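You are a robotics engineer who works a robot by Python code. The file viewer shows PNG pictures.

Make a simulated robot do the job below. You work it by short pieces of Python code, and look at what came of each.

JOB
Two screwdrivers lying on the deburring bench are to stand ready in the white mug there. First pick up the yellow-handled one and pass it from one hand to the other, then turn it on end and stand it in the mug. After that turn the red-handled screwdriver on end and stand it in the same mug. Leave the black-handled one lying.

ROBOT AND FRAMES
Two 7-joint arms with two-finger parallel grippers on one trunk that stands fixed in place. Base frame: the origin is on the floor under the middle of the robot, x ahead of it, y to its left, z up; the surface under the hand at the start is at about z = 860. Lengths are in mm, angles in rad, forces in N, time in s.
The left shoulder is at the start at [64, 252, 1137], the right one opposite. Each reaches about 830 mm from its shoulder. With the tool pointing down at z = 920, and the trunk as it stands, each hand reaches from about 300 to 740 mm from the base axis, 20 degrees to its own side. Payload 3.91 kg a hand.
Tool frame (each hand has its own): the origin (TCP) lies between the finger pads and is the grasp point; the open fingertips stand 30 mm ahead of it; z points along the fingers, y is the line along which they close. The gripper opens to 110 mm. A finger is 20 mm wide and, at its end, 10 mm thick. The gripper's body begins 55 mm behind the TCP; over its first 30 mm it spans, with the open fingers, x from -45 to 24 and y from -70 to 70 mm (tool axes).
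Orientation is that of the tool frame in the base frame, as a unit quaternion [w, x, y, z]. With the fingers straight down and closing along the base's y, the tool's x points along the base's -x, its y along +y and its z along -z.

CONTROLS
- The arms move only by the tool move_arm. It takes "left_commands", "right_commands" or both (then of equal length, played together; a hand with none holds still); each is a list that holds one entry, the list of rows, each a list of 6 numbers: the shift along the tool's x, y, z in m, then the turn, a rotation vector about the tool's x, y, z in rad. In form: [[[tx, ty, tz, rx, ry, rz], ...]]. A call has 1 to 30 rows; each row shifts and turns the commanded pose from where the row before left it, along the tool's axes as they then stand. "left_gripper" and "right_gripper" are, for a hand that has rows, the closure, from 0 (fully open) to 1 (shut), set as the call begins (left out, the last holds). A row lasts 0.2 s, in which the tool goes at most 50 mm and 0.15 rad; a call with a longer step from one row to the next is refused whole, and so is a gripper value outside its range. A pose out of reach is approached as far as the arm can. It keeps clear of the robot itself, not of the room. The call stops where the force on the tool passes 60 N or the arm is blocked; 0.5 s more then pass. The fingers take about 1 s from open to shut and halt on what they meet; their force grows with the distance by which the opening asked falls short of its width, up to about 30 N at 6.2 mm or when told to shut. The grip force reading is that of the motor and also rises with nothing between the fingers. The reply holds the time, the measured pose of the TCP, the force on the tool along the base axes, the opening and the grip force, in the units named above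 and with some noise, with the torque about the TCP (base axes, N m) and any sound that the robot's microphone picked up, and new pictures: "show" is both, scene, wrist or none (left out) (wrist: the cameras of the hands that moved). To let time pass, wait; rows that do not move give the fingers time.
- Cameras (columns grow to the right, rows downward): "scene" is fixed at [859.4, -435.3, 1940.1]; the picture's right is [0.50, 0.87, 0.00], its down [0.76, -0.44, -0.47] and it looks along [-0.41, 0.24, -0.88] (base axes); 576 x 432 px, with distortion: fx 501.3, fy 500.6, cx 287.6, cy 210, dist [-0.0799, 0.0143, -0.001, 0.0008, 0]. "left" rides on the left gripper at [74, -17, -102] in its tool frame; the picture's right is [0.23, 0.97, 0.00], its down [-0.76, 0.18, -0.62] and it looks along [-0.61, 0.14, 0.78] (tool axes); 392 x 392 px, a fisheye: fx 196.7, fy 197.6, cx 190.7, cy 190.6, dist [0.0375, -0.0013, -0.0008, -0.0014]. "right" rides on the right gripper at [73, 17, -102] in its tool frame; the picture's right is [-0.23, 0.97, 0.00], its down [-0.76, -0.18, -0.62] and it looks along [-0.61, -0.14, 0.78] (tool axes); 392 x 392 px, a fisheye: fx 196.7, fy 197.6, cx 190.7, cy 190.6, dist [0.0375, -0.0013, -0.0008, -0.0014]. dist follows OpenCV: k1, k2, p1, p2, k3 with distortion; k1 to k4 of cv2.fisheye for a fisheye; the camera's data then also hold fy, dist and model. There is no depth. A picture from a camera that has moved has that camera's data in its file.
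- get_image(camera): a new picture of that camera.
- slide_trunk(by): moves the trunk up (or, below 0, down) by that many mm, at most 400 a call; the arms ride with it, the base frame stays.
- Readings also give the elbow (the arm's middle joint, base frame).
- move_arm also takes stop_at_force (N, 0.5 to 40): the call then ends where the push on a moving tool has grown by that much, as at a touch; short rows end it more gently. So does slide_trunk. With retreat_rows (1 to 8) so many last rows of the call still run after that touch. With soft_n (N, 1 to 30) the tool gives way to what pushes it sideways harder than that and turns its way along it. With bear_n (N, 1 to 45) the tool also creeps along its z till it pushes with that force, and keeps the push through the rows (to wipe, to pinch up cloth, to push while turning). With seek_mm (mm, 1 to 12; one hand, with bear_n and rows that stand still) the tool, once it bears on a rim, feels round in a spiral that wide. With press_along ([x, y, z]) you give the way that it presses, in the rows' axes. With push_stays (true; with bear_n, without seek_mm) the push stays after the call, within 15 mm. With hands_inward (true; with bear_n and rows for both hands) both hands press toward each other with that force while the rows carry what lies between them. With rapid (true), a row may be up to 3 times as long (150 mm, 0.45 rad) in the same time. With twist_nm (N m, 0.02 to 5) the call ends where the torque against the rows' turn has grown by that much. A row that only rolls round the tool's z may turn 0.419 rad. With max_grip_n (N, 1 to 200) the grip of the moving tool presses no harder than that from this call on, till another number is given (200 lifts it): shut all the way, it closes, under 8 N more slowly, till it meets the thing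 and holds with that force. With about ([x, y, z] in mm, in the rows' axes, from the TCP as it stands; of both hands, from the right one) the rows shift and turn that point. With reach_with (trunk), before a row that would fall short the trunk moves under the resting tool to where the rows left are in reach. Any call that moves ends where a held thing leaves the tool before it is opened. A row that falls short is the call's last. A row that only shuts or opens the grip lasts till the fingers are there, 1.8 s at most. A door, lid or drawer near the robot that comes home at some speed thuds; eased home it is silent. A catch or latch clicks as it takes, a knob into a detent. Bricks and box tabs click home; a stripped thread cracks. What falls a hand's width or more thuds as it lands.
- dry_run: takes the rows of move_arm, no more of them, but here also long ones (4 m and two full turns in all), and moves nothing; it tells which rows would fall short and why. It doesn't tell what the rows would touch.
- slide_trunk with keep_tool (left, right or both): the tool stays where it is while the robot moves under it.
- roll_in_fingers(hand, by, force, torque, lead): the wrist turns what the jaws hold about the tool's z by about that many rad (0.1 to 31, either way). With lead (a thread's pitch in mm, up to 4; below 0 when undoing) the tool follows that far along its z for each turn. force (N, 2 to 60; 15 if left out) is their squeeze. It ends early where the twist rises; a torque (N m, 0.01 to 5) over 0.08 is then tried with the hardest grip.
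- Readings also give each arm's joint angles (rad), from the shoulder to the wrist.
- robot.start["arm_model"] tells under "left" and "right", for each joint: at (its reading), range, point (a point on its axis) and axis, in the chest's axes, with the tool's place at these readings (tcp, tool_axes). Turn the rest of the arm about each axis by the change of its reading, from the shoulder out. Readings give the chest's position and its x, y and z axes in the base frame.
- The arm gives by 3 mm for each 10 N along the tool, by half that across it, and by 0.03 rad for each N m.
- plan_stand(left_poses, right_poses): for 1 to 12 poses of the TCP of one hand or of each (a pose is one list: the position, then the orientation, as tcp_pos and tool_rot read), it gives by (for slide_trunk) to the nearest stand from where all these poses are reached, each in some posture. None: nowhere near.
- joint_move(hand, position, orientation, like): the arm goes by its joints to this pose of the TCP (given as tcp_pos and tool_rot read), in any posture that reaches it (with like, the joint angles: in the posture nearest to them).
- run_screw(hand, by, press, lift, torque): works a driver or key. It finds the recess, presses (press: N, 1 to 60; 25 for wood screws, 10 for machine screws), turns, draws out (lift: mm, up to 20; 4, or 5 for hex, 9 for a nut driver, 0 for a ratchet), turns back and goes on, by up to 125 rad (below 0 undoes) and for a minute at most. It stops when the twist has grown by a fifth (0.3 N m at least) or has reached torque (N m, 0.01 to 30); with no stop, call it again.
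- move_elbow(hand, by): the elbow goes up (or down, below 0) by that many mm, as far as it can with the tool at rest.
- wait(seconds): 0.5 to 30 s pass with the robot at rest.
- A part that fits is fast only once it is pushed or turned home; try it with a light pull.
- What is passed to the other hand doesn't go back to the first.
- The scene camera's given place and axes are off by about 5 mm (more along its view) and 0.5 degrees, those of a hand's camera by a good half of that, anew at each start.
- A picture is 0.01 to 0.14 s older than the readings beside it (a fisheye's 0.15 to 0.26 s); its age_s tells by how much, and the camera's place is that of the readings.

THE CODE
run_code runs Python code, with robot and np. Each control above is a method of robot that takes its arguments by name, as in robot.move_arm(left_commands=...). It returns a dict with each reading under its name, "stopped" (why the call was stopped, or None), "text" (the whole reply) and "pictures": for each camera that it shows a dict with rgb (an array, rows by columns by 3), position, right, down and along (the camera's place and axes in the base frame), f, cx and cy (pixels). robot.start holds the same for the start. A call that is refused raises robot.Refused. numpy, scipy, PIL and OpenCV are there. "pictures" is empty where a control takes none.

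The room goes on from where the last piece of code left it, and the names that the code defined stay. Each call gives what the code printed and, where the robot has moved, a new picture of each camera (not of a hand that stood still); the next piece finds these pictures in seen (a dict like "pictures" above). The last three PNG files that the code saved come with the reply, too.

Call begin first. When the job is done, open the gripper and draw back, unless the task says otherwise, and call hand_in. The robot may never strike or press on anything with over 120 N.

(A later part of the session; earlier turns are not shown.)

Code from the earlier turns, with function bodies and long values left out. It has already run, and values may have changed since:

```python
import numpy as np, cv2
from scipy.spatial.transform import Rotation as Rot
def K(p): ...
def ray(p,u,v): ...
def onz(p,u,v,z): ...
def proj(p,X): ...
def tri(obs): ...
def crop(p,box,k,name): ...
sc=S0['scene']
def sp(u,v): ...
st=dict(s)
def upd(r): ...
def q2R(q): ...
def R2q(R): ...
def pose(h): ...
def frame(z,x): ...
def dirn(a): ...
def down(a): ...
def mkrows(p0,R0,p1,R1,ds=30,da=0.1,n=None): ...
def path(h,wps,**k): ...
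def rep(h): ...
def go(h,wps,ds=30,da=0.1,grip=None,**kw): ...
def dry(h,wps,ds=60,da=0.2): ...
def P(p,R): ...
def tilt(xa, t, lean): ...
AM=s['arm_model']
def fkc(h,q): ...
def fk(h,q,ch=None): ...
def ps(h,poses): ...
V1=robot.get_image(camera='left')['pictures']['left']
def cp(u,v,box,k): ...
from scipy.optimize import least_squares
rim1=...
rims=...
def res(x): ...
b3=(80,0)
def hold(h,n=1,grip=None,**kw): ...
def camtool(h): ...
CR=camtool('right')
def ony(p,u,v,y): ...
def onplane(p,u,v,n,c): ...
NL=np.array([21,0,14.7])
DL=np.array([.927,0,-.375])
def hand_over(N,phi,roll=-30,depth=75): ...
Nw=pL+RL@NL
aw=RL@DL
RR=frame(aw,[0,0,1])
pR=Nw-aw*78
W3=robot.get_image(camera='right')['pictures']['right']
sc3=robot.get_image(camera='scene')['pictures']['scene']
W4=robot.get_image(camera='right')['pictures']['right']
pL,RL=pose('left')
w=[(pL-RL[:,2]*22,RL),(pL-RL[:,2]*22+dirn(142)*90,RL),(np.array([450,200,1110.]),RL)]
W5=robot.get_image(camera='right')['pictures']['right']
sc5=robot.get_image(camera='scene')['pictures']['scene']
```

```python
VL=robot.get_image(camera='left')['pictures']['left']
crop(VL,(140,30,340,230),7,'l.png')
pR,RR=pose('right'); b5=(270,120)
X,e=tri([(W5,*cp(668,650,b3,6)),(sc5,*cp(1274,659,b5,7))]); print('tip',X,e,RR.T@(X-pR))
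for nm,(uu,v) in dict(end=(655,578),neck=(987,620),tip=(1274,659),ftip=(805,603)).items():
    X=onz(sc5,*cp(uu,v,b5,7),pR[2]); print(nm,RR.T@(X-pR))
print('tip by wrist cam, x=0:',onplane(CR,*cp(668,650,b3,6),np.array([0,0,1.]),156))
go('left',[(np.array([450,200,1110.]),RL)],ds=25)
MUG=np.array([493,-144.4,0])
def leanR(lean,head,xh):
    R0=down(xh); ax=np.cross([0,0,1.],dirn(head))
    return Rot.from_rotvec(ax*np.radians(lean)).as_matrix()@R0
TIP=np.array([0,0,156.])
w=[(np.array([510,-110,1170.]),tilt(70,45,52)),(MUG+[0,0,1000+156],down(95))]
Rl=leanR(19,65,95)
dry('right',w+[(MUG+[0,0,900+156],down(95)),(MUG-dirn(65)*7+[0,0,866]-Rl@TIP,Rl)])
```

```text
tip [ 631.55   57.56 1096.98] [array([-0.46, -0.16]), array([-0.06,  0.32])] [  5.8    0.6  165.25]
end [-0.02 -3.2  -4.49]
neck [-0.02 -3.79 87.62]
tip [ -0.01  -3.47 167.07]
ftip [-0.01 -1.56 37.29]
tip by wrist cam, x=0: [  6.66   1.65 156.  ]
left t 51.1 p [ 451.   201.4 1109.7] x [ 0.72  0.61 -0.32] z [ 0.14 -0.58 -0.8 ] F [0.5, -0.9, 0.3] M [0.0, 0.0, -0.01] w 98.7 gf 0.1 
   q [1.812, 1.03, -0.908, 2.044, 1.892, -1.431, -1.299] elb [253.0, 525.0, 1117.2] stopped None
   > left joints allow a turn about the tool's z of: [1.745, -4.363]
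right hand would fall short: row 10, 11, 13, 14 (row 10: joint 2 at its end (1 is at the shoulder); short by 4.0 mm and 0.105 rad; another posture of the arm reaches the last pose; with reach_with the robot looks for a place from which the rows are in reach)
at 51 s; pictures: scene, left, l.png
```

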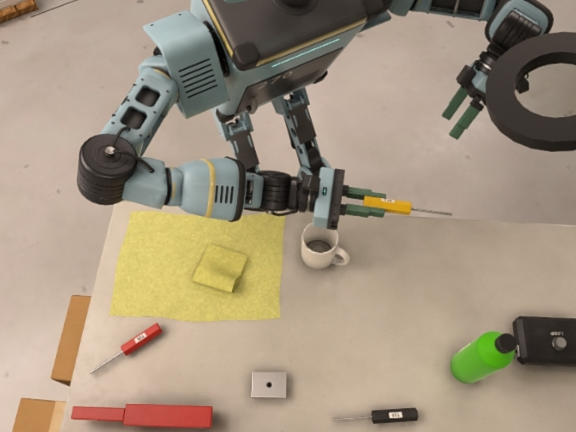

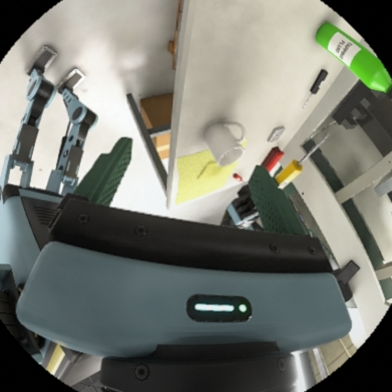

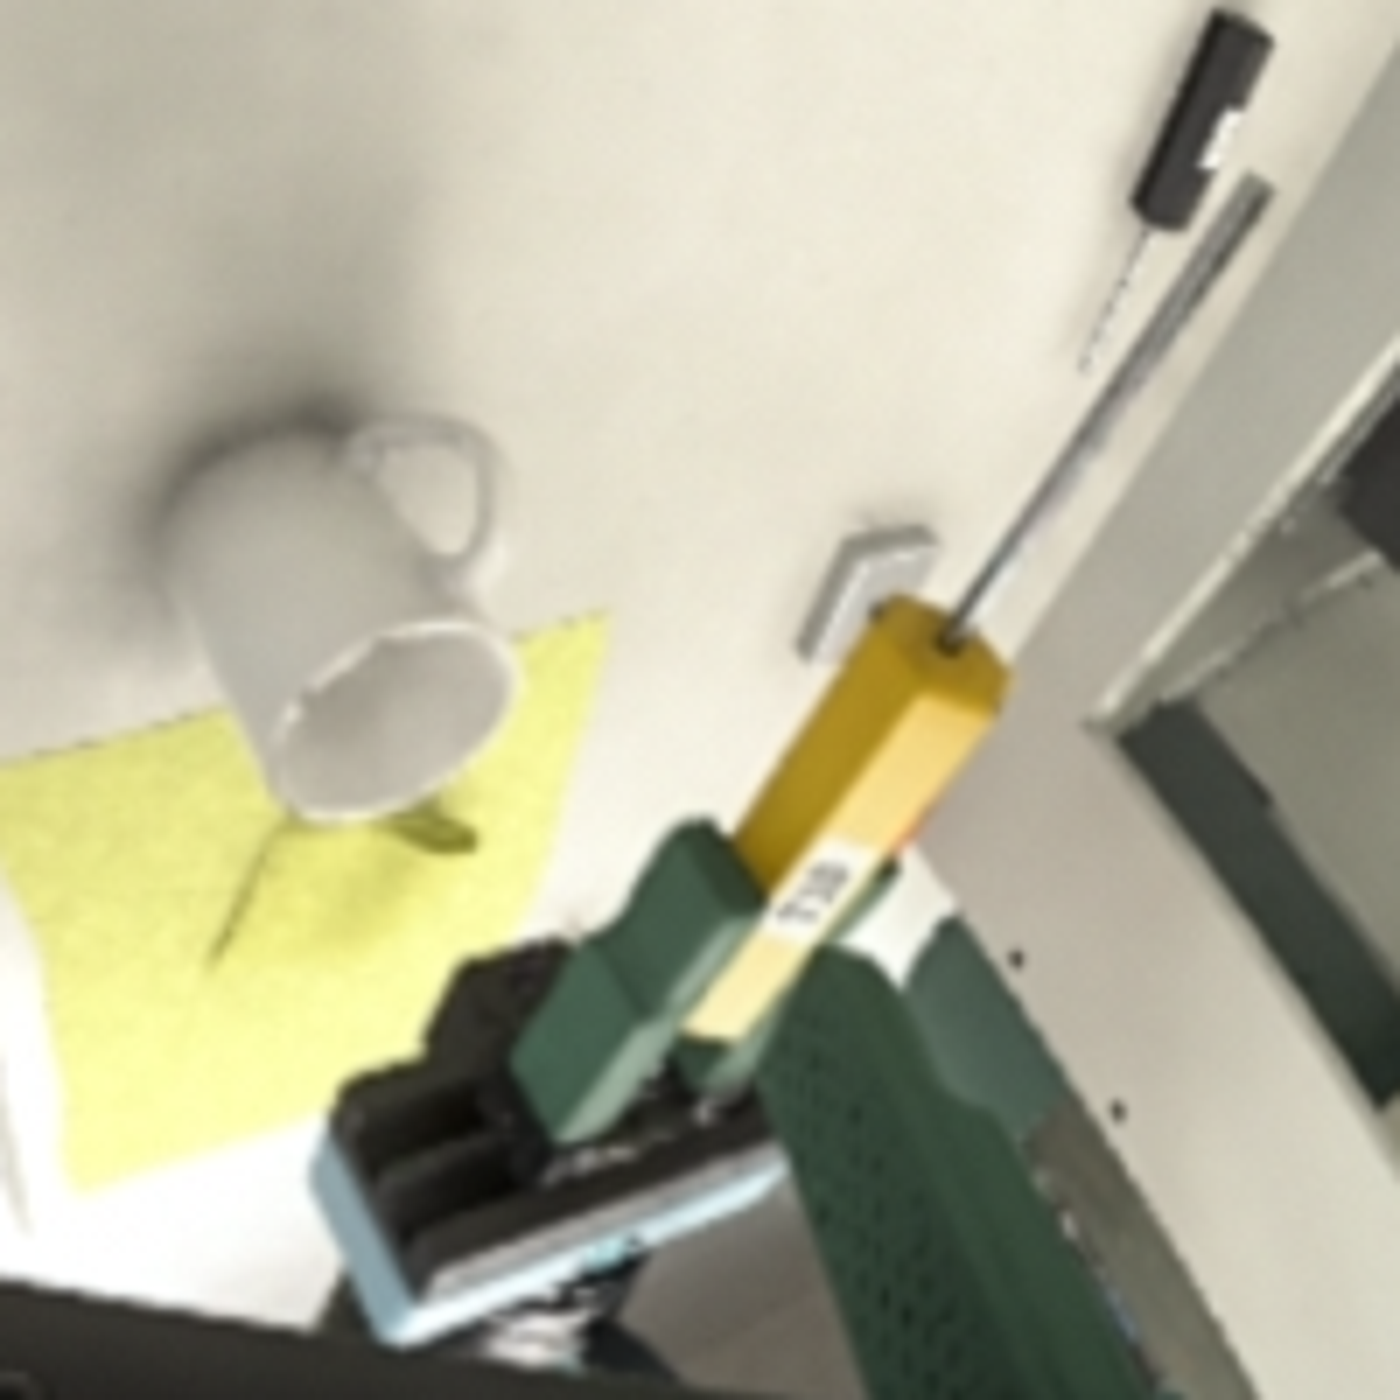

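```python
b6=(140,30)
for nm,obs in dict(tip=[(W5,*cp(668,650,b3,6)),(VL,*cp(1262,185,b6,7))],neck=[(sc5,*cp(987,620,b5,7)),(VL,*cp(947,643,b6,7))]).items():
    X,e=tri(obs);print(nm,RR.T@(X-pR),e)
TIP=np.array([4,0,159.])
for mid in ([470,-200,1170],[440,-230,1170],[520,-200,1160],[470,-260,1150]):
  for xh in (95,130):
    w=[(np.array(mid,float),tilt(xh-10,35,52)),(MUG+[0,0,985+159],down(xh))]
    Rl=leanR(19,65,xh)
    print(mid,xh,end=' ');dry('right',w+[(MUG+[0,0,900+159],down(xh)),(MUG-dirn(65)*7+[0,0,866]-Rl@TIP,Rl)])
```

```text
tip [  3.76  -0.32 157.49] [array([-0.83,  2.9 ]), array([4.68, 1.9 ])]
neck [ 1.55 -4.91 84.18] [array([-1.57, -1.15]), array([ 2.51, -2.73])]
[470, -200, 1170] 95 right hand would fall short: row 10, 11, 13, 14 (row 10: joint 2 at its end (1 is at the shoulder); short by 5.0 mm and 0.035 rad; another posture of the arm reaches the last pose; with reach_with the robot looks for a place from which the rows are in reach)
[470, -200, 1170] 130 right hand would fall short: row 12, 13, 15, 16 (row 12: joint 2 at its end (1 is at the shoulder); short by 4.0 mm and 0.035 rad; another posture of the arm reaches the last pose; with reach_with the robot looks for a place from which the rows are in reach)
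[440, -230, 1170] 95 right hand would fall short: row 10, 11, 13, 14 (row 10: joint 2 at its end (1 is at the shoulder); short by 6.0 mm and 0.035 rad; another posture of the arm reaches the last pose; with reach_with the robot looks for a place from which the rows are in reach)
[440, -230, 1170] 130 right hand would fall short: row 12, 13, 15, 16 (row 12: joint 2 at its end (1 is at the shoulder); short by 6.0 mm and 0.035 rad; another posture of the arm reaches the last pose; with reach_with the robot looks for a place from which the rows are in reach)
[520, -200, 1160] 95 right hand would fall short: row 10, 11, 13, 14 (row 10: joint 2 at its end (1 is at the shoulder); short by 7.0 mm and 0.052 rad; another posture of the arm reaches the last pose; with reach_with the robot looks for a place from which the rows are in reach)
[520, -200, 1160] 130 right hand would fall short: row 12, 13, 15, 16 (row 12: joint 2 at its end (1 is at the shoulder); short by 5.0 mm and 0.035 rad; another posture of the arm reaches the last pose; with reach_with the robot looks for a place from which the rows are in reach)
[470, -260, 1150] 95 right hand would fall short: row 10, 11, 13, 14 (row 10: joint 2 at its end (1 is at the shoulder); short by 6.0 mm and 0.035 rad; another posture of the arm reaches the last pose; with reach_with the robot looks for a place from which the rows are in reach)
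[470, -260, 1150] 130 right hand would fall short: row 12, 13, 15, 16 (row 12: joint 2 at its end (1 is at the shoulder); short by 6.0 mm and 0.035 rad; another posture of the arm reaches the last pose; with reach_with the robot looks for a place from which the rows are in reach)
at 51 s; pictures: scene
```

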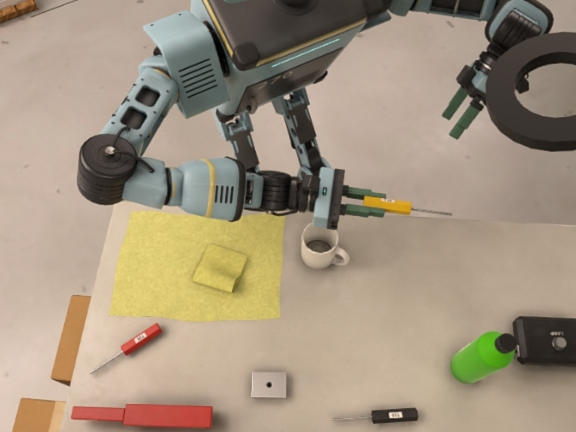

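```python
def ik(h,p,R,q0,wq=0.5):
    rg=np.array(AM[h]['range']); q0=np.clip(np.array(q0,float),rg[:,0]+.02,rg[:,1]-.02)
    def f(q):
        pp,RR_,_=fk(h,q); return np.r_[pp-p,300*Rot.from_matrix(R.T@RR_).as_rotvec(),wq*(q-q0)]
    o=least_squares(f,q0,bounds=(rg[:,0]+.01,rg[:,1]-.01)); return o.x,np.linalg.norm(o.fun[:6])
q=np.array(st['right_joint angles']); print(fk('right',q)[0],pose('right')[0])
Rh=frame(dirn(52),[0,0,1])
for p in ([440,-190,1170],[420,-250,1170],[420,-300,1170],[450,-330,1170],[400,-330,1170]):
    qq,e=ik('right',np.array(p,float),Rh,[-0.77,1.72,1.138,2.4,1.9,0.408,2.7]); 
    qf=qq.copy();qf[0]+=np.pi;qf[1]=np.pi-qf[1];qf[2]-=np.pi
    dev=[fk('right',qq+(qf-qq)*t)[0]-p for t in np.linspace(0,1,11)]
    print(p,qq,round(e,2),'flip end err',dev[-1],'max dev',np.abs(dev).max(0))
Rl=leanR(19,65,95)
for p,R in ((MUG+[0,0,985+159],down(95)),(MUG-dirn(65)*7+[0,0,866]-Rl@TIP,Rl)):
    qq,e=ik('right',p,R,[2.3,0.3,-1.5,1.5,1.8,-1.5,1.5]);print(qq,e,fk('right',qq)[2][3])
```

```text
[ 527.61  -71.97 1091.71] [ 528.2  -71.4 1091.2]
[440, -190, 1170] [-0.14  1.76  0.64  2.44  2.32  0.12  2.52] 0.01 flip end err [0.04 0.08 0.12] max dev [ 4.69 52.29  6.57]
[420, -250, 1170] [-0.45  1.46  1.05  2.42  2.44 -0.21  2.34] 0.01 flip end err [0.09 0.06 0.11] max dev [ 2.03 36.49  1.81]
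[420, -300, 1170] [-0.35  1.33  1.01  2.32  2.56 -0.42  2.21] 0.0 flip end err [0.08 0.04 0.13] max dev [ 3.02 72.41  4.17]
[450, -330, 1170] [-0.33  1.39  0.97  2.16  2.73 -0.5   2.02] 0.0 flip end err [0.09 0.05 0.14] max dev [ 6.82 58.33  6.86]
[400, -330, 1170] [-0.36  1.22  1.08  2.3   2.55 -0.57  2.21] 0.0 flip end err [0.09 0.02 0.13] max dev [  8.22 104.06   9.75]
[ 2.52  0.55 -1.67  1.63  2.   -1.7   2.57] 0.0013905186272260622 [ 328.45 -400.14 1281.15]
[ 2.33  0.27 -1.84  1.45  1.88 -1.76  2.6 ] 0.0012616292173348604 [ 378.52 -313.2  1232.33]
at 51 s; pictures: none, as the robot has not moved
```

```python
pf=np.array([430,-230,1170.])
r=dry('right',[(pf,Rh)])
go('right',[(pf,Rh)],ds=20)
qq=np.array(st['right_joint angles']);qf=qq.copy();qf[0]+=np.pi;qf[1]=np.pi-qf[1];qf[2]-=np.pi
dev=[fk('right',qq+(qf-qq)*t)[0]-pf for t in np.linspace(0,1,11)];print(qf,np.abs(dev).max(0))
```

```text
every row is in reach
right t 53.9 p [ 430.5 -229.8 1170.1] x [-0.  0.  1.] z [0.62 0.79 0.  ] F [0.2, 0.1, -0.1] M [0.0, -0.02, -0.02] w 21.7 gf 29.9 
   q [-0.525, 1.546, 1.101, 2.421, 2.375, -0.115, 2.417] elb [85.7, -586.7, 1141.3] stopped None
   > right joints allow a turn about the tool's z of: [0.698, -5.934]
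[ 2.62  1.6  -2.04  2.42  2.38 -0.12  2.42] [0.53 7.98 1.33]
at 54 s; pictures: scene, right
```

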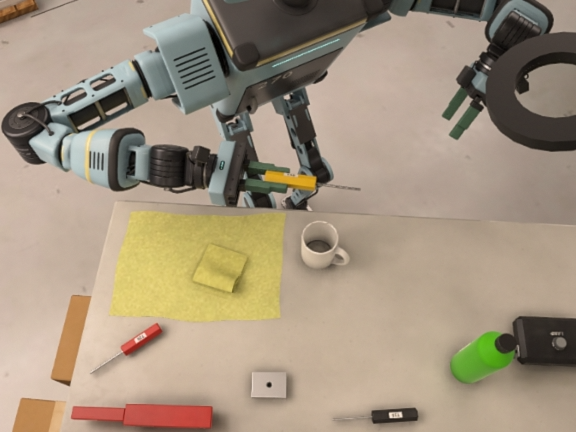

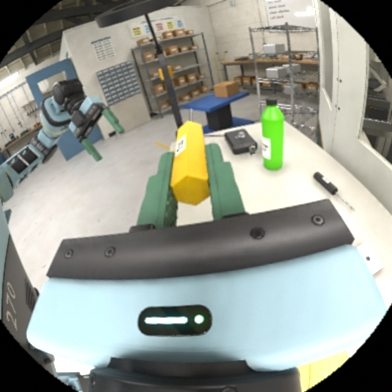

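```python
r=upd(robot.joint_move(hand='right',position=[float(x) for x in pf],orientation=[float(x) for x in R2q(Rh)],like=[float(x) for x in qf]));rep('right')
for xh in (95,125):
    w=[(np.array([470,-190,1170.]),tilt(xh-10,35,52)),(MUG+[0,0,985+159],down(xh))]
    Rl=leanR(19,65,xh)
    print(xh,end=' ');dry('right',w+[(MUG+[0,0,900+159],down(xh)),(MUG-dirn(65)*7+[0,0,866]-Rl@TIP,Rl)])
```

```text
right t 60.9 p [ 430.8 -230.4 1171.3] x [0. 0. 1.] z [ 0.62  0.79 -0.  ] F [-0.5, -0.4, -0.5] M [0.0, 0.0, 0.01] w 21.7 gf 30.0 
   q [-0.503, 1.543, 1.082, 2.421, 2.349, -0.124, 2.447] elb [81.3, -584.2, 1140.5] stopped None
95 every row is in reach
125 every row is in reach
at 61 s; pictures: scene, right
```

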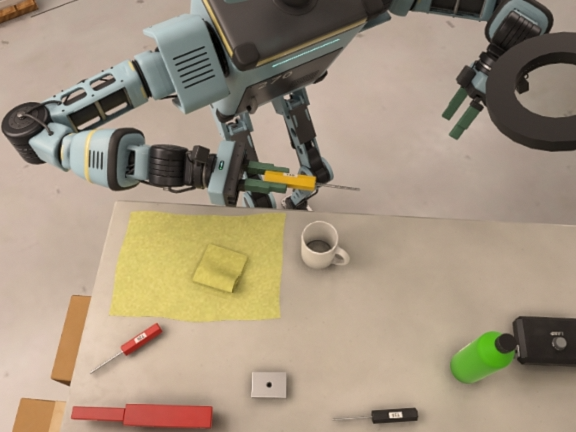

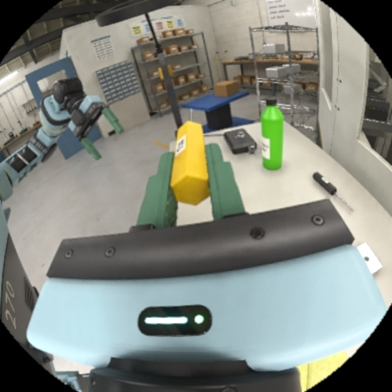

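```python
xh=95
w=[(np.array([470,-190,1175.]),tilt(xh-10,35,52)),(MUG+[0,0,995+159],down(xh))]
go('right',w[:1],ds=15,da=0.07)
dry('right',w[1:]+[(MUG+[0,0,900+159],down(xh)),(MUG-dirn(65)*7+[0,0,866]-leanR(19,65,xh)@TIP,leanR(19,65,xh))])
```

```text
right t 64.8 p [ 469.6 -189.6 1173.2] x [-0.1   0.89  0.45] z [ 0.35  0.45 -0.82] F [-0.1, -0.2, -0.3] M [0.01, -0.01, 0.0] w 21.7 gf 30.1 
   q [-0.33, 2.147, 1.223, 2.032, 2.028, -1.072, 2.56] elb [215.7, -514.6, 1282.3] stopped None
   > right joints allow a turn about the tool's z of: [1.047, -5.585]
right hand would fall short: row 4, 7, 8 (row 4: joint 2 at its end (1 is at the shoulder); short by 5.0 mm and 0.052 rad; another posture of the arm reaches the last pose; with reach_with the robot looks for a place from which the rows are in reach)
at 65 s; pictures: scene, right
```

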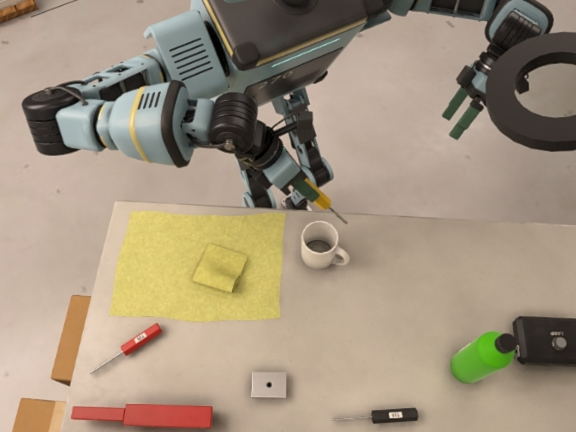

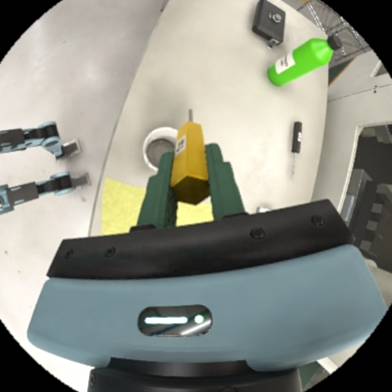

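```python
q=np.array(st['right_joint angles'])
for pt,Rt in ((np.array([470,-190,1200.]),tilt(85,35,52)),(np.array([490,-170,1200.]),tilt(95,15,52)),(np.array([490,-150,1190.]),down(95))):
    qt,e=ik('right',pt,Rt,[2.5,0.6,-1.7,1.7,2.0,-1.5,2.5]); print(pt,qt,e)
    for t in np.linspace(0,1,6):
        p_,R_,pts=fk('right',q+(qt-q)*t); print('   ',p_,'tip',p_+R_@TIP,'elb',pts[3],'wr',pts[5])
```

```text
[ 470. -190. 1200.] [ 2.58  1.   -1.57  1.98  1.96 -1.27  2.61] 0.0008163697830096435
    [ 468.97 -187.28 1173.32] tip [ 524.34 -111.51 1044.9 ] elb [ 214.22 -513.46 1280.5 ] wr [ 402.4  -273.6  1328.91]
    [ 463.22 -330.83 1201.7 ] tip [ 549.03 -273.48 1080.69] elb [ 111.49 -556.41 1266.2 ] wr [ 361.58 -395.33 1348.67]
    [ 448.01 -393.55 1186.28] tip [ 542.91 -323.93 1079.3 ] elb [  73.96 -579.84 1193.49] wr [ 335.96 -473.44 1317.25]
    [ 462.87 -353.6  1168.19] tip [ 546.85 -257.78 1072.97] elb [ 118.29 -578.97 1136.64] wr [ 363.55 -465.16 1285.58]
    [ 475.84 -257.86 1179.97] tip [ 536.9  -152.46 1077.69] elb [ 197.41 -554.83 1155.37] wr [ 403.14 -380.47 1305.56]
    [ 470. -190. 1200.] tip [ 525.77 -114.58 1071.55] elb [ 236.03 -513.6  1251.16] wr [ 402.98 -275.9  1355.63]
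[ 490. -170. 1200.] [ 2.62  0.72 -1.64  1.71  2.03 -1.57  2.49] 0.00013812909766419812
    [ 468.97 -187.28 1173.32] tip [ 524.34 -111.51 1044.9 ] elb [ 214.22 -513.46 1280.5 ] wr [ 402.4  -273.6  1328.91]
    [ 464.39 -358.5  1197.07] tip [ 547.66 -299.61 1075.02] elb [ 107.36 -563.28 1249.3 ] wr [ 366.05 -424.97 1345.4 ]
    [ 453.72 -417.83 1161.3 ] tip [ 537.28 -337.35 1052.5 ] elb [  87.68 -582.48 1158.83] wr [ 355.51 -510.98 1294.61]
    [ 482.46 -348.15 1137.38] tip [ 538.93 -238.29 1037.17] elb [ 163.88 -565.77 1106.86] wr [ 416.18 -476.55 1260.72]
    [ 497.18 -229.27 1160.  ] tip [ 518.62 -127.77 1039.43] elb [ 261.67 -517.03 1158.08] wr [ 471.74 -346.83 1307.05]
    [ 490. -170. 1200.] tip [ 514.86 -133.67 1047.16] elb [ 286.57 -447.27 1291.86] wr [ 459.79 -208.77 1383.51]
[ 490. -150. 1190.] [ 2.63  0.53 -1.71  1.55  2.08 -1.75  2.51] 0.0004557492791403582
    [ 468.97 -187.28 1173.32] tip [ 524.34 -111.51 1044.9 ] elb [ 214.22 -513.46 1280.5 ] wr [ 402.4  -273.6  1328.91]
    [ 463.64 -375.04 1188.74] tip [ 543.81 -314.2  1065.57] elb [ 105.05 -567.42 1237.28] wr [ 369.27 -444.   1338.5 ]
    [ 455.54 -425.65 1135.38] tip [ 528.14 -335.73 1026.09] elb [  97.69 -581.81 1134.9 ] wr [ 370.76 -530.35 1269.32]
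    [ 489.69 -331.01 1108.09] tip [ 521.21 -212.36 1006.95] elb [ 193.85 -551.39 1086.83] wr [ 453.56 -469.99 1232.47]
    [ 499.38 -199.69 1136.81] tip [ 487.87 -107.4  1007.78] elb [ 300.22 -483.29 1158.01] wr [ 513.46 -306.02 1293.61]
    [ 490. -150. 1190.] tip [ 489.65 -146.01 1031.  ] elb [ 313.32 -393.21 1309.92] wr [ 490.06 -150.02 1379.98]
at 65 s; pictures: none, as the robot has not moved
```

```python
pt,Rt=np.array([490,-170,1200.]),tilt(95,15,52)
qt,e=ik('right',pt,Rt,[2.5,0.6,-1.7,1.7,2.0,-1.5,2.5])
r=upd(robot.joint_move(hand='right',position=[float(x) for x in pt],orientation=[float(x) for x in R2q(Rt)],like=[float(x) for x in qt]));rep('right')
dry('right',w[1:]+[(MUG+[0,0,900+159],down(xh)),(MUG-dirn(65)*7+[0,0,866]-leanR(19,65,xh)@TIP,leanR(19,65,xh))])
W6=robot.get_image(camera='right')['pictures']['right']
crop(W6,(80,0,320,240),6,'r.png')
```

```text
Traceback (most recent call last):
  File "code34", line 4, in <module>
    r=upd(robot.joint_move(hand='right',position=[float(x) for x in pt],orientation=[float(x) for x in R2q(Rt)],like=[float(x) for x in qt]));rep('right')
          ~~~~~~~~~~~~~~~~^^^^^^^^^^^^^^^^^^^^^^^^^^^^^^^^^^^^^^^^^^^^^^^^^^^^^^^^^^^^^^^^^^^^^^^^^^^^^^^^^^^^^^^^^^^^^^^^^^^^^^^^^^^^^^^^^^
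Refused: it found no way there; nothing moved
at 65 s; pictures: scene
```

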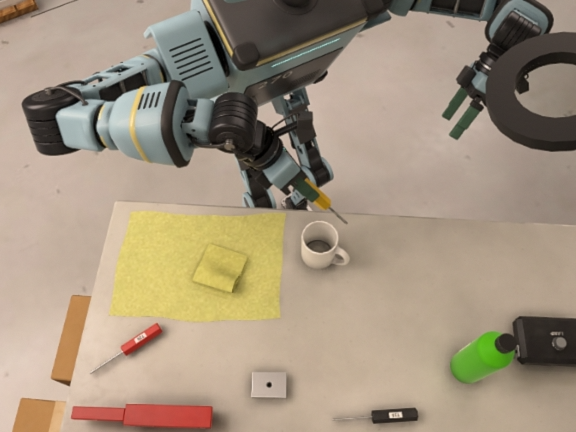

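```python
def segdev(p,a_,b_):
    d=b_-a_; t=np.clip((p-a_)@d/max(d@d,1e-9),0,1); return np.linalg.norm(p-a_-t*d)
for p0,R0 in ((np.array([430,-230,1200.]),Rh),(np.array([430,-270,1200.]),tilt(70,60,52)),(np.array([420,-300,1200.]),tilt(85,35,52))):
  q0,e0=ik('right',p0,R0,[-0.45,1.7,1.15,2.3,2.2,-0.6,2.5])
  for pt,Rt in ((np.array([470,-190,1200.]),tilt(85,35,52)),(np.array([490,-170,1200.]),tilt(95,15,52))):
    qt,e=ik('right',pt,Rt,[2.5,0.6,-1.7,1.7,2.0,-1.5,2.5])
    F=[fk('right',q0+(qt-q0)*t) for t in np.linspace(0,1,21)]
    print(p0,q0,pt,'dev',max(segdev(f[0],p0,pt) for f in F),'minz',min(f[0][2] for f in F),'tipz',min((f[0]+f[1]@TIP)[2] for f in F),'elbz',min(f[2][3][2] for f in F))
```

```text
[ 430. -230. 1200.] [-0.46  1.56  1.14  2.4   2.2  -0.18  2.68] [ 470. -190. 1200.] dev 46.19221934159355 minz 1181.3192034904826 tipz 1071.5498587239229 elbz 1075.7597029790982
[ 430. -230. 1200.] [-0.46  1.56  1.14  2.4   2.2  -0.18  2.68] [ 490. -170. 1200.] dev 80.80776872604753 minz 1153.9003261939135 tipz 1037.020877199196 elbz 1041.0196923144167
[ 430. -270. 1200.] [-0.3   1.65  1.26  2.21  2.08 -0.89  2.41] [ 470. -190. 1200.] dev 58.82837655509356 minz 1177.9169399783557 tipz 1071.5498587239229 elbz 1096.1241233801368
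[ 430. -270. 1200.] [-0.3   1.65  1.26  2.21  2.08 -0.89  2.41] [ 490. -170. 1200.] dev 89.18232802078786 minz 1150.4617634644903 tipz 1040.0458062609655 elbz 1063.2695824028206
[ 420. -300. 1200.] [-0.19  1.83  1.23  2.05  2.12 -1.35  2.36] [ 470. -190. 1200.] dev 77.41458975295883 minz 1170.5199130791607 tipz 1071.5493143043093 elbz 1117.731706481993
[ 420. -300. 1200.] [-0.19  1.83  1.23  2.05  2.12 -1.35  2.36] [ 490. -170. 1200.] dev 103.60521260860565 minz 1144.139715177338 tipz 1040.0808017912916 elbz 1088.1509208892735
at 65 s; pictures: none, as the robot has not moved
```

```python
go('right',[(np.array([420,-300,1200.]),tilt(85,35,52))],ds=20)
pt,Rt=np.array([490,-170,1200.]),tilt(95,15,52)
qt,e=ik('right',pt,Rt,[2.5,0.6,-1.7,1.7,2.0,-1.5,2.5])
q0=np.array(st['right_joint angles']);F=[fk('right',q0+(qt-q0)*t) for t in np.linspace(0,1,21)]
print('dev',max(segdev(f[0],F[0][0],pt) for f in F),'minz',min(f[0][2] for f in F),'tipz',min((f[0]+f[1]@TIP)[2] for f in F))
r=upd(robot.joint_move(hand='right',position=[float(x) for x in pt],orientation=[float(x) for x in R2q(Rt)],like=[float(x) for x in qt]));rep('right')
dry('right',w[1:]+[(MUG+[0,0,900+159],down(xh)),(MUG-dirn(65)*7+[0,0,866]-leanR(19,65,xh)@TIP,leanR(19,65,xh))])
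W6=robot.get_image(camera='right')['pictures']['right']
crop(W6,(80,0,320,240),6,'r.png')
```

```text
right t 66.7 p [ 419.5 -301.5 1200.2] x [-0.09  0.89  0.45] z [ 0.35  0.45 -0.82] F [-0.7, 0.6, -0.4] M [-0.01, 0.01, -0.01] w 21.7 gf 30.3 
   q [-0.166, 1.833, 1.216, 2.051, 2.119, -1.351, 2.367] elb [136.7, -567.8, 1229.9] stopped None
   > right joints allow a turn about the tool's z of: [0.698, -5.411]
dev 104.13897541092463 minz 1145.3754221254087 tipz 1040.2740231922494
Traceback (most recent call last):
  File "code36", line 7, in <module>
    r=upd(robot.joint_move(hand='right',position=[float(x) for x in pt],orientation=[float(x) for x in R2q(Rt)],like=[float(x) for x in qt]));rep('right')
          ~~~~~~~~~~~~~~~~^^^^^^^^^^^^^^^^^^^^^^^^^^^^^^^^^^^^^^^^^^^^^^^^^^^^^^^^^^^^^^^^^^^^^^^^^^^^^^^^^^^^^^^^^^^^^^^^^^^^^^^^^^^^^^^^^^
Refused: it found no way there; nothing moved
at 67 s; pictures: scene, right
```

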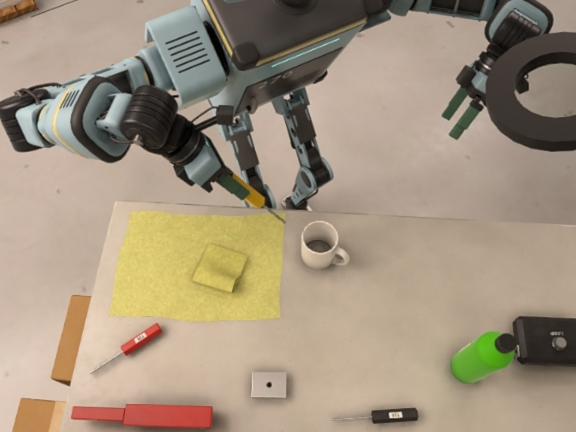

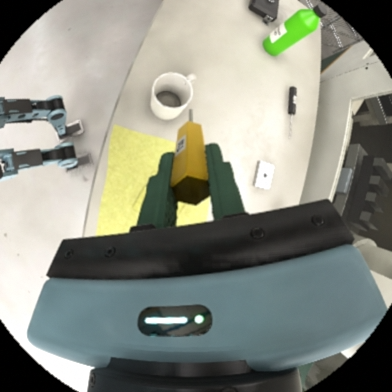

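```python
W6=robot.get_image(camera='right')['pictures']['right']
crop(W6,(120,40,240,160),10,'r.png')
pt,Rt=np.array([470,-190,1205.]),tilt(85,35,52)
qt,e=ik('right',pt,Rt,[2.5,0.6,-1.7,1.7,2.0,-1.5,2.5])
r=upd(robot.joint_move(hand='right',position=[float(x) for x in pt],orientation=[float(x) for x in R2q(Rt)],like=[float(x) for x in qt]));rep('right')
dry('right',w[1:]+[(MUG+[0,0,900+159],down(xh)),(MUG-dirn(65)*7+[0,0,866]-leanR(19,65,xh)@TIP,leanR(19,65,xh))])
```

```text
Traceback (most recent call last):
  File "code37", line 6, in <module>
    r=upd(robot.joint_move(hand='right',position=[float(x) for x in pt],orientation=[float(x) for x in R2q(Rt)],like=[float(x) for x in qt]));rep('right')
          ~~~~~~~~~~~~~~~~^^^^^^^^^^^^^^^^^^^^^^^^^^^^^^^^^^^^^^^^^^^^^^^^^^^^^^^^^^^^^^^^^^^^^^^^^^^^^^^^^^^^^^^^^^^^^^^^^^^^^^^^^^^^^^^^^^
Refused: it found no way there; nothing moved
at 67 s; pictures: scene, r.png
```

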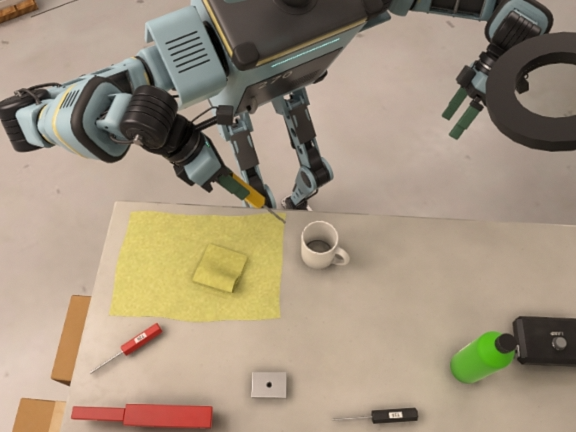

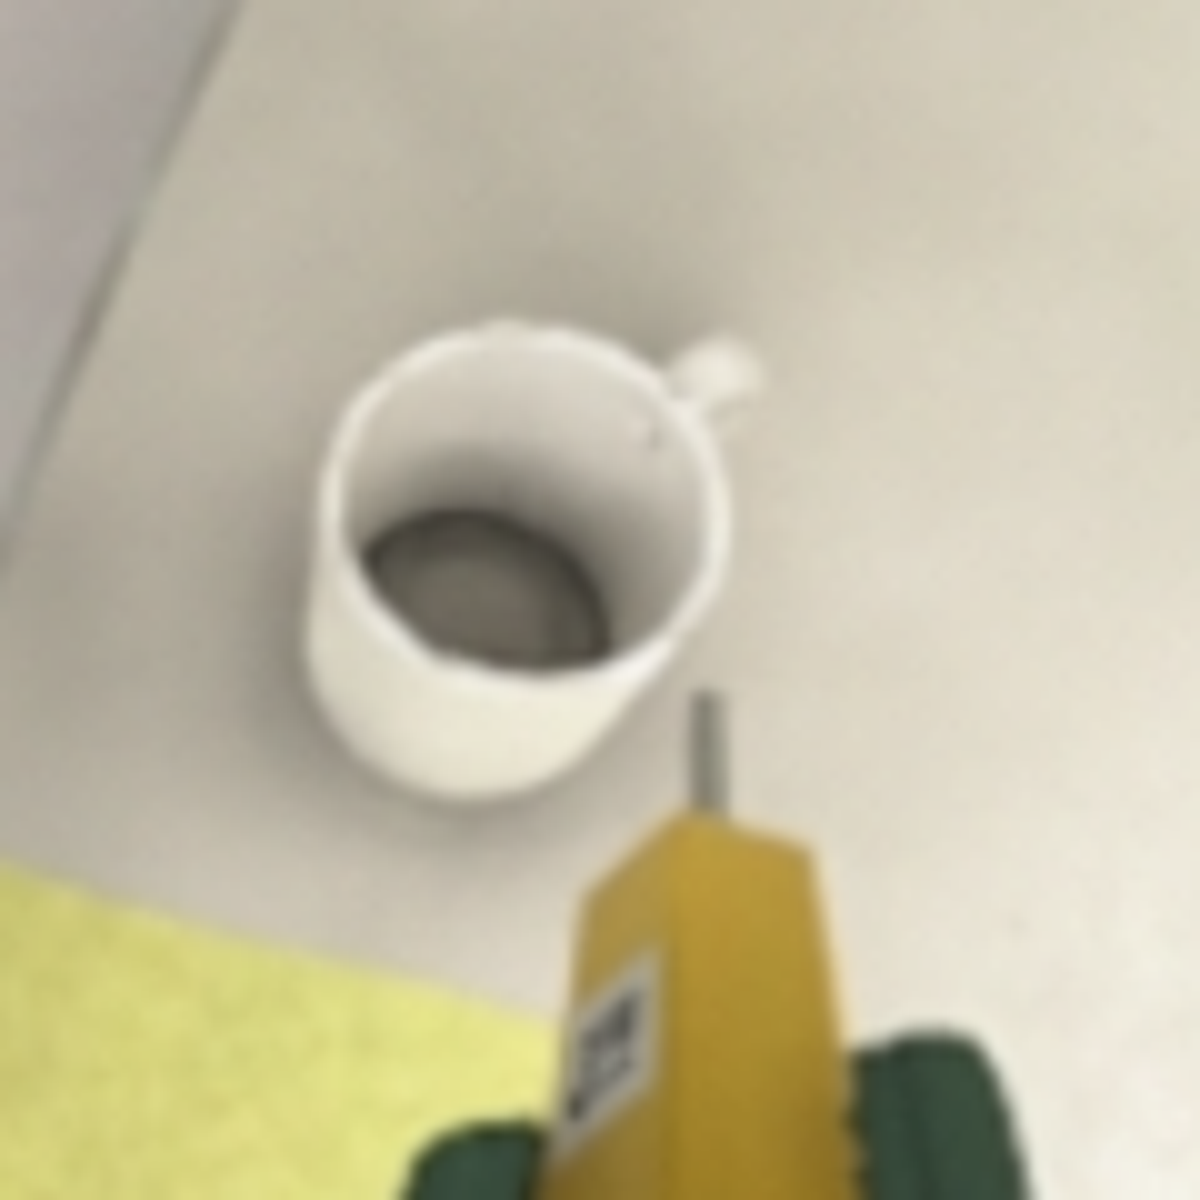

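```python
b7=(120,40)
rim6=[cp(uu,v,b7,10) for uu,v in [(332,500),(352,420),(410,360),(500,335),(590,345),(665,390),(710,460),(718,530),(695,600),(630,662),(540,682),(440,665),(370,600)]]
rimL=[cp(uu,v,b6,7) for uu,v in [(275,750),(300,700),(360,650),(430,627),(490,635),(517,675),(495,735),(440,785),(370,815),(305,812)]]
def fitmug(views,x0=[492,-145,953,38]):
    f=lambda x:[np.hypot(*(onz(V,uu,v,x[2])[:2]-x[:2]))-x[3] for V,pts in views for uu,v in pts]
    o=least_squares(f,x0);return o.x,np.abs(o.fun).max()
print(fitmug([(W6,rim6),(VL,rimL),(V1,rim1),(sc,rims)]));print(fitmug([(W6,rim6),(VL,rimL)]));print(fitmug([(W6,rim6),(sc,rims)]))
for V,pts in [(W6,rim6),(VL,rimL),(V1,rim1),(sc,rims)]:
    f=lambda x:[np.hypot(*(onz(V,uu,v,953)[:2]-x[:2]))-x[2] for uu,v in pts]; print(least_squares(f,[492,-145,38]).x)
for head in (180,200,220,290,310,330):
    xh=head-180+30 if head>270 else head-60
    Rl=leanR(19,head,xh); R1=leanR(15,head,xh)
    print(head,xh,end=' ');dry('right',[(MUG+[0,0,990]-R1@TIP+dirn(head)*10,R1),(MUG-dirn(head)*7+[0,0,866]-Rl@TIP,Rl)],ds=30)
```

```text
(array([ 492.12, -147.75,  954.18,   38.09]), np.float64(5.266665062661033))
(array([ 491.27, -151.66,  953.36,   38.12]), np.float64(0.893225864109489))
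(array([ 492.06, -147.41,  950.45,   38.63]), np.float64(4.283005491672121))
[ 491.68 -151.59   38.15]
[ 490.79 -152.1    38.19]
[ 493.19 -143.96   37.68]
[ 492.69 -144.68   38.74]
180 120 every row is in reach
200 140 every row is in reach
220 160 every row is in reach
290 140 every row is in reach
310 160 every row is in reach
330 180 right hand would fall short: row 9, 10, 11, 12, 13, 14 (row 9: joint 2 at its end (1 is at the shoulder); short by 19.0 mm and 0.157 rad; another posture of the arm reaches the last pose; with reach_with the robot looks for a place from which the rows are in reach)
at 67 s; pictures: scene
```

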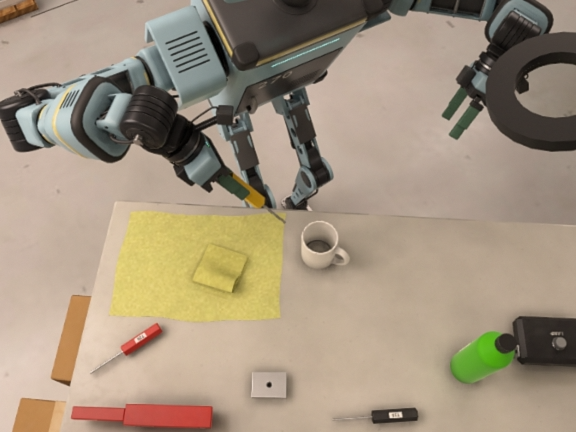

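```python
MUG=np.array([491.2,-151.7,0]); head=190; xh=100
def ypose(tip,lean): 
    R_=leanR(lean,head,xh); return np.array(tip,float)-R_@TIP,R_
tipxy=MUG+np.array([1,6,0])
w=[ypose(tipxy+[0,0,1010],12),ypose(tipxy+[0,0,975],12)]
r=dry('right',w+[ypose(tipxy+[0,0,864],12),ypose(tipxy+[0,0,864],16)],ds=30)
if 'every' in r['text']:
    go('right',w,ds=15,da=0.06)
    upd(robot.wait(seconds=0.6));rep('right')
    W7=robot.get_image(camera='right')['pictures']['right']; L7=robot.get_image(camera='left')['pictures']['left']
    crop(W7,(110,30,270,190),8,'r.png');crop(L7,(180,90,320,230),8,'l.png')
```

```text
every row is in reach
right t 69.9 p [ 459.1 -154.6 1130.7] x [-0.18  0.98  0.01] z [ 0.2   0.04 -0.98] F [-1.6, -1.1, -1.0] M [0.01, 0.02, 0.0] w 21.7 gf 29.8 
   q [-0.332, 2.491, 1.166, 1.955, 1.995, -1.34, 2.567] elb [274.6, -432.2, 1330.9] stopped None
   > right joints allow a turn about the tool's z of: [0.524, -5.585]
right t 70.5 p [ 459.  -154.5 1130.6] x [-0.18  0.98  0.01] z [ 0.21  0.04 -0.98] F [0.4, 0.3, -0.8] M [0.02, 0.0, 0.03] w 21.7 gf 29.7 
   q [-0.332, 2.491, 1.166, 1.955, 1.995, -1.339, 2.567] elb [270.5, -430.6, 1333.4] stopped None
at 70 s; pictures: scene, right, r.png, l.png
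```

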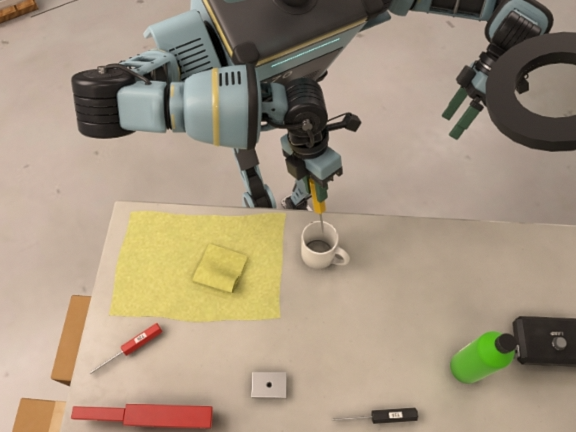

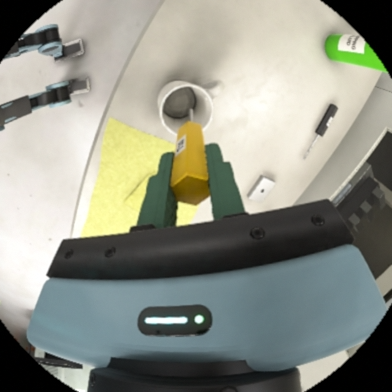

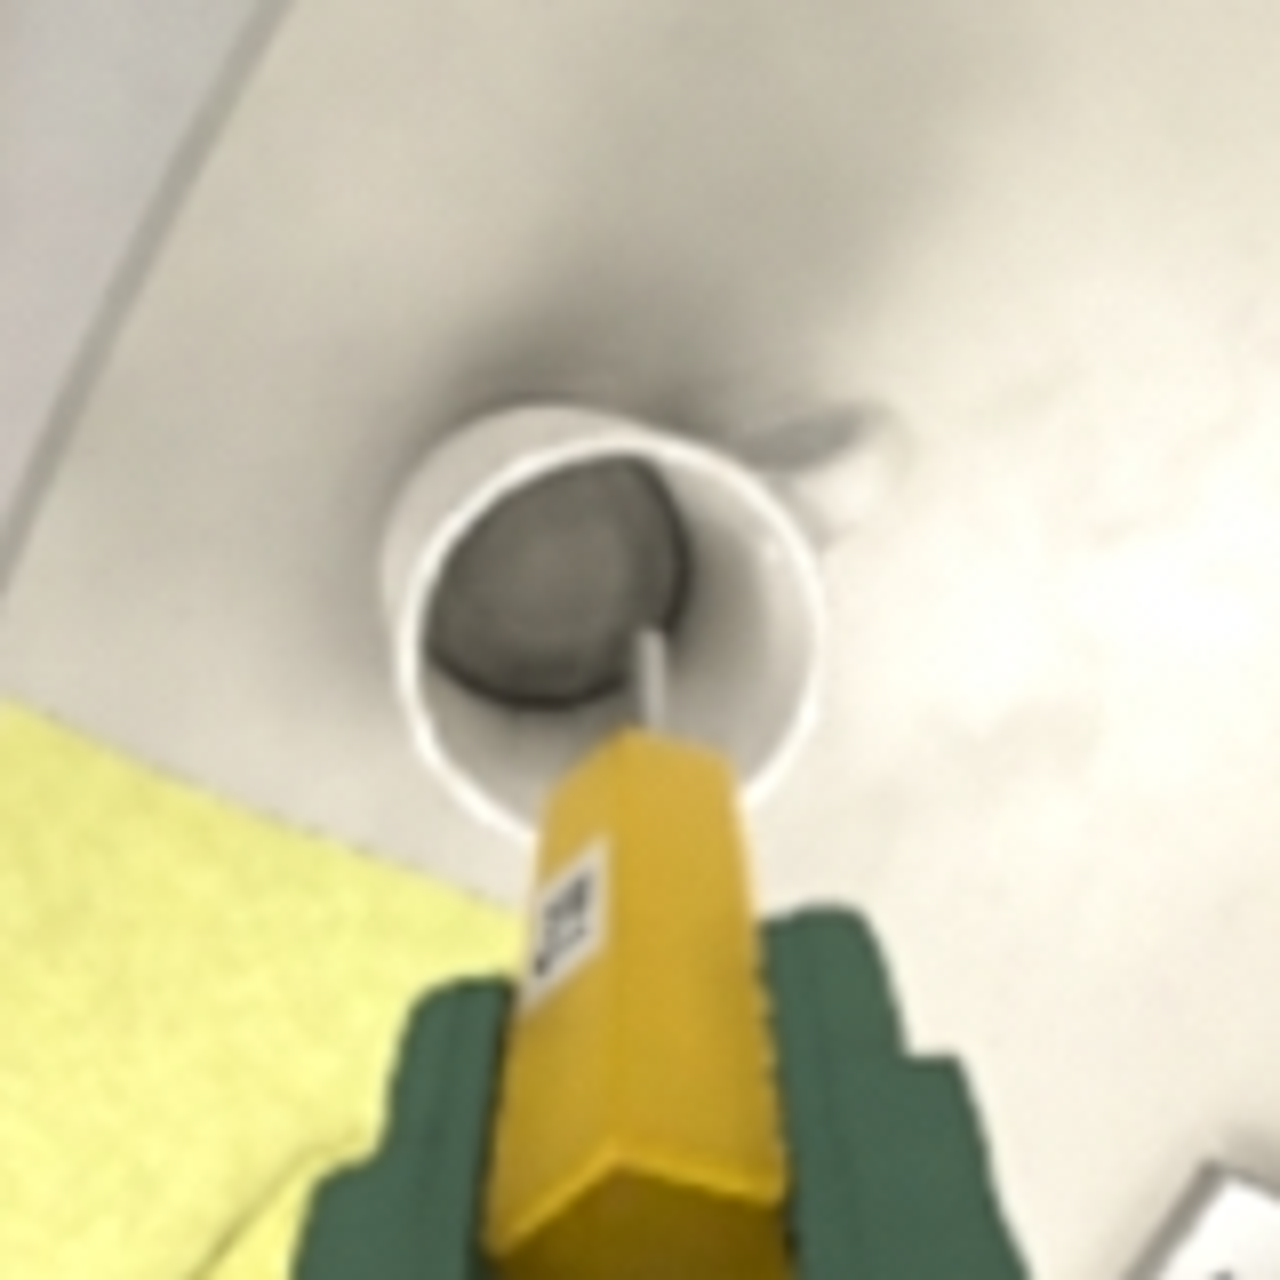

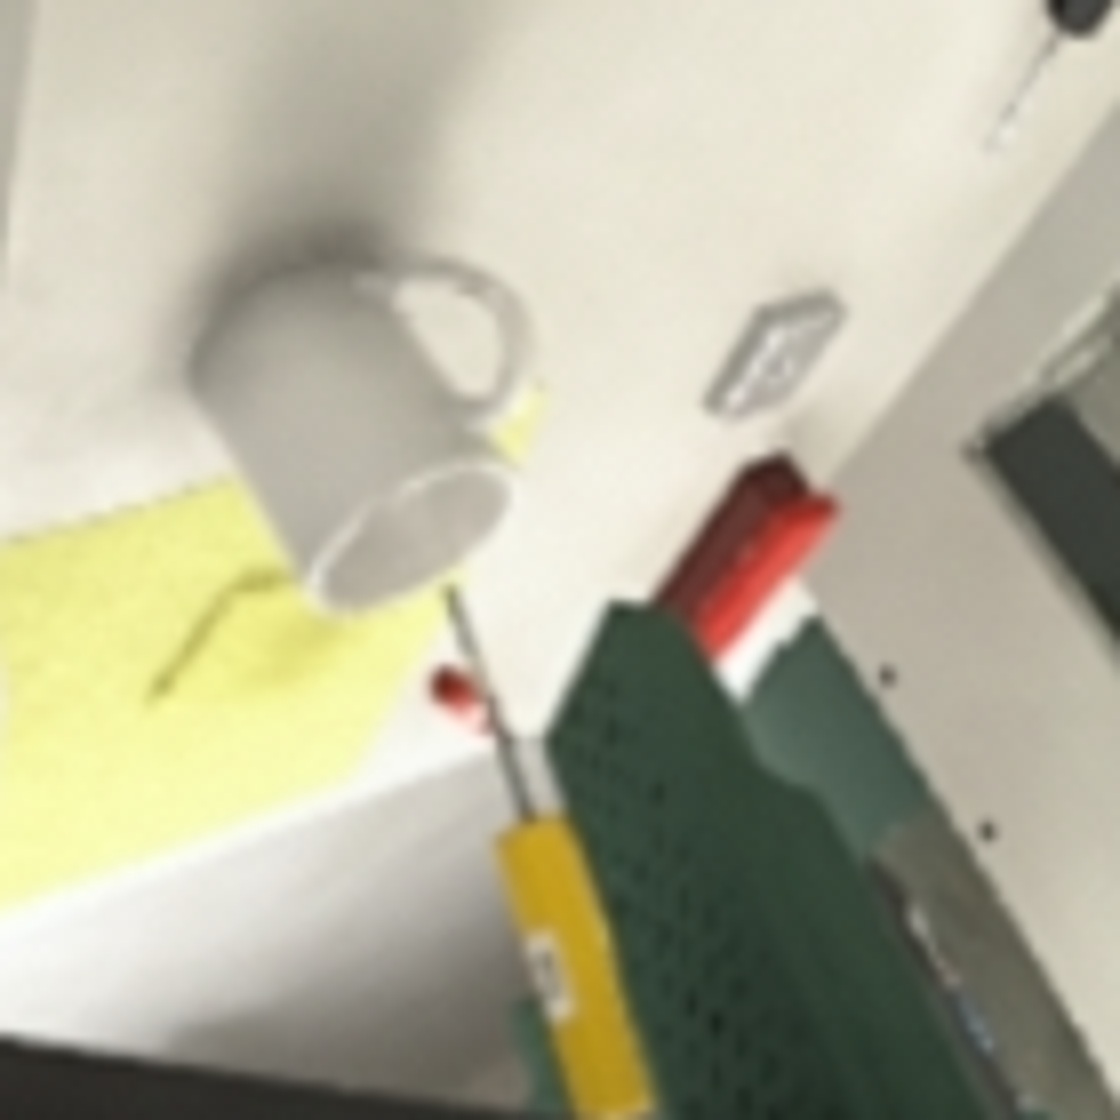

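```python
b8=(110,30)
rim7=[cp(uu,v,b8,8) for uu,v in [(407,660),(420,570),(470,500),(545,457),(630,440),(710,457),(780,510),(820,590),(817,690),(780,770),(752,800),(520,830),(455,785),(420,730)]]
def fit1(V,pts,z=953):
    f=lambda x:[np.hypot(*(onz(V,uu,v,z)[:2]-x[:2]))-x[2] for uu,v in pts]; return least_squares(f,[492,-145,38]).x
print('rim',fit1(W7,rim7),fitmug([(W7,rim7),(W6,rim6)]))
bot=[cp(uu,v,b8,8) for uu,v in [(432,655),(480,697),(545,710),(610,693),(680,620),(692,560),(675,500),(645,460)]]
for z in (863,868): print('bottom',z,fit1(W7,bot,z))
p,Rm=pose('right');print('tip model',p+Rm@TIP,'tip by ray',onz(W7,*cp(648,630,b8,8),(p+Rm@TIP)[2]))
print(tri([(W7,*cp(648,630,b8,8)),(L7,*cp(449,586,(180,90),8))]))
```

```text
rim [ 493.85 -150.75   38.83] (array([ 493.28, -151.  ,  951.02,   38.7 ]), np.float64(1.5869573689829863))
bottom 863 [ 494.31 -150.21   33.97]
bottom 868 [ 493.63 -149.33   33.51]
tip model [ 491.12 -143.39  975.22] tip by ray [ 494.73 -142.16  975.22]
(array([ 493.66, -141.59,  977.56]), [array([-0.46, -0.  ]), array([ 0.25, -0.08])])
at 70 s; pictures: none, as the robot has not moved
```

```python
tipxy=np.array([491.1,-145.4,0])
go('right',[ypose(tipxy+[0,0,885],12)],ds=6,stop_at_force=3)
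if not st['stopped']:
    go('right',[ypose(tipxy+[0,0,858],12)],ds=1.2,stop_at_force=2.5)
upd(robot.wait(seconds=0.6));rep('right')
p,Rm=pose('right');print('tip',p+Rm@TIP)
W8=robot.get_image(camera='right')['pictures']['right']; L8=robot.get_image(camera='left')['pictures']['left']
crop(W8,(110,30,290,210),7,'r.png');crop(L8,(180,90,320,230),8,'l.png')
```

```text
right t 74.5 p [ 459.1 -154.4 1041.3] x [-0.18  0.98 -0.  ] z [ 0.2   0.04 -0.98] F [0.0, -0.5, -0.7] M [-0.01, 0.0, -0.02] w 21.7 gf 30.0 
   q [-0.443, 2.496, 1.052, 2.068, 1.813, -1.175, 2.677] elb [293.2, -430.6, 1305.3] stopped None
   > right joints allow a turn about the tool's z of: [0.349, -5.585]
right t 78.8 p [ 460.  -156.2 1022.2] x [-0.18  0.98 -0.  ] z [ 0.2   0.04 -0.98] F [0.0, 0.2, 0.0] M [0.01, -0.02, 0.02] w 21.7 gf 30.0 
   q [-0.468, 2.501, 1.025, 2.082, 1.77, -1.136, 2.7] elb [298.6, -430.5, 1298.8] stopped stopped in row 19 (right hand): the force on the tool changed by as much as was asked; the commanded pose now lies on the row's line, as far along as the tool got
   > right joints allow a turn about the tool's z of: [0.175, -5.76]
   > stopped in row 19 (right hand): the force on the tool changed by as much as was asked; the commanded pose now lies on the row's line, as far along as the tool got
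right t 79.4 p [ 460.  -156.3 1022.2] x [-0.18  0.98 -0.  ] z [ 0.2   0.04 -0.98] F [-0.6, 0.7, 1.1] M [0.0, 0.01, -0.03] w 21.7 gf 30.3 
   q [-0.468, 2.501, 1.025, 2.082, 1.77, -1.136, 2.7] elb [298.6, -430.5, 1298.8] stopped None
tip [ 491.58 -146.79  866.61]
at 79 s; pictures: scene, right, r.png, l.png
```

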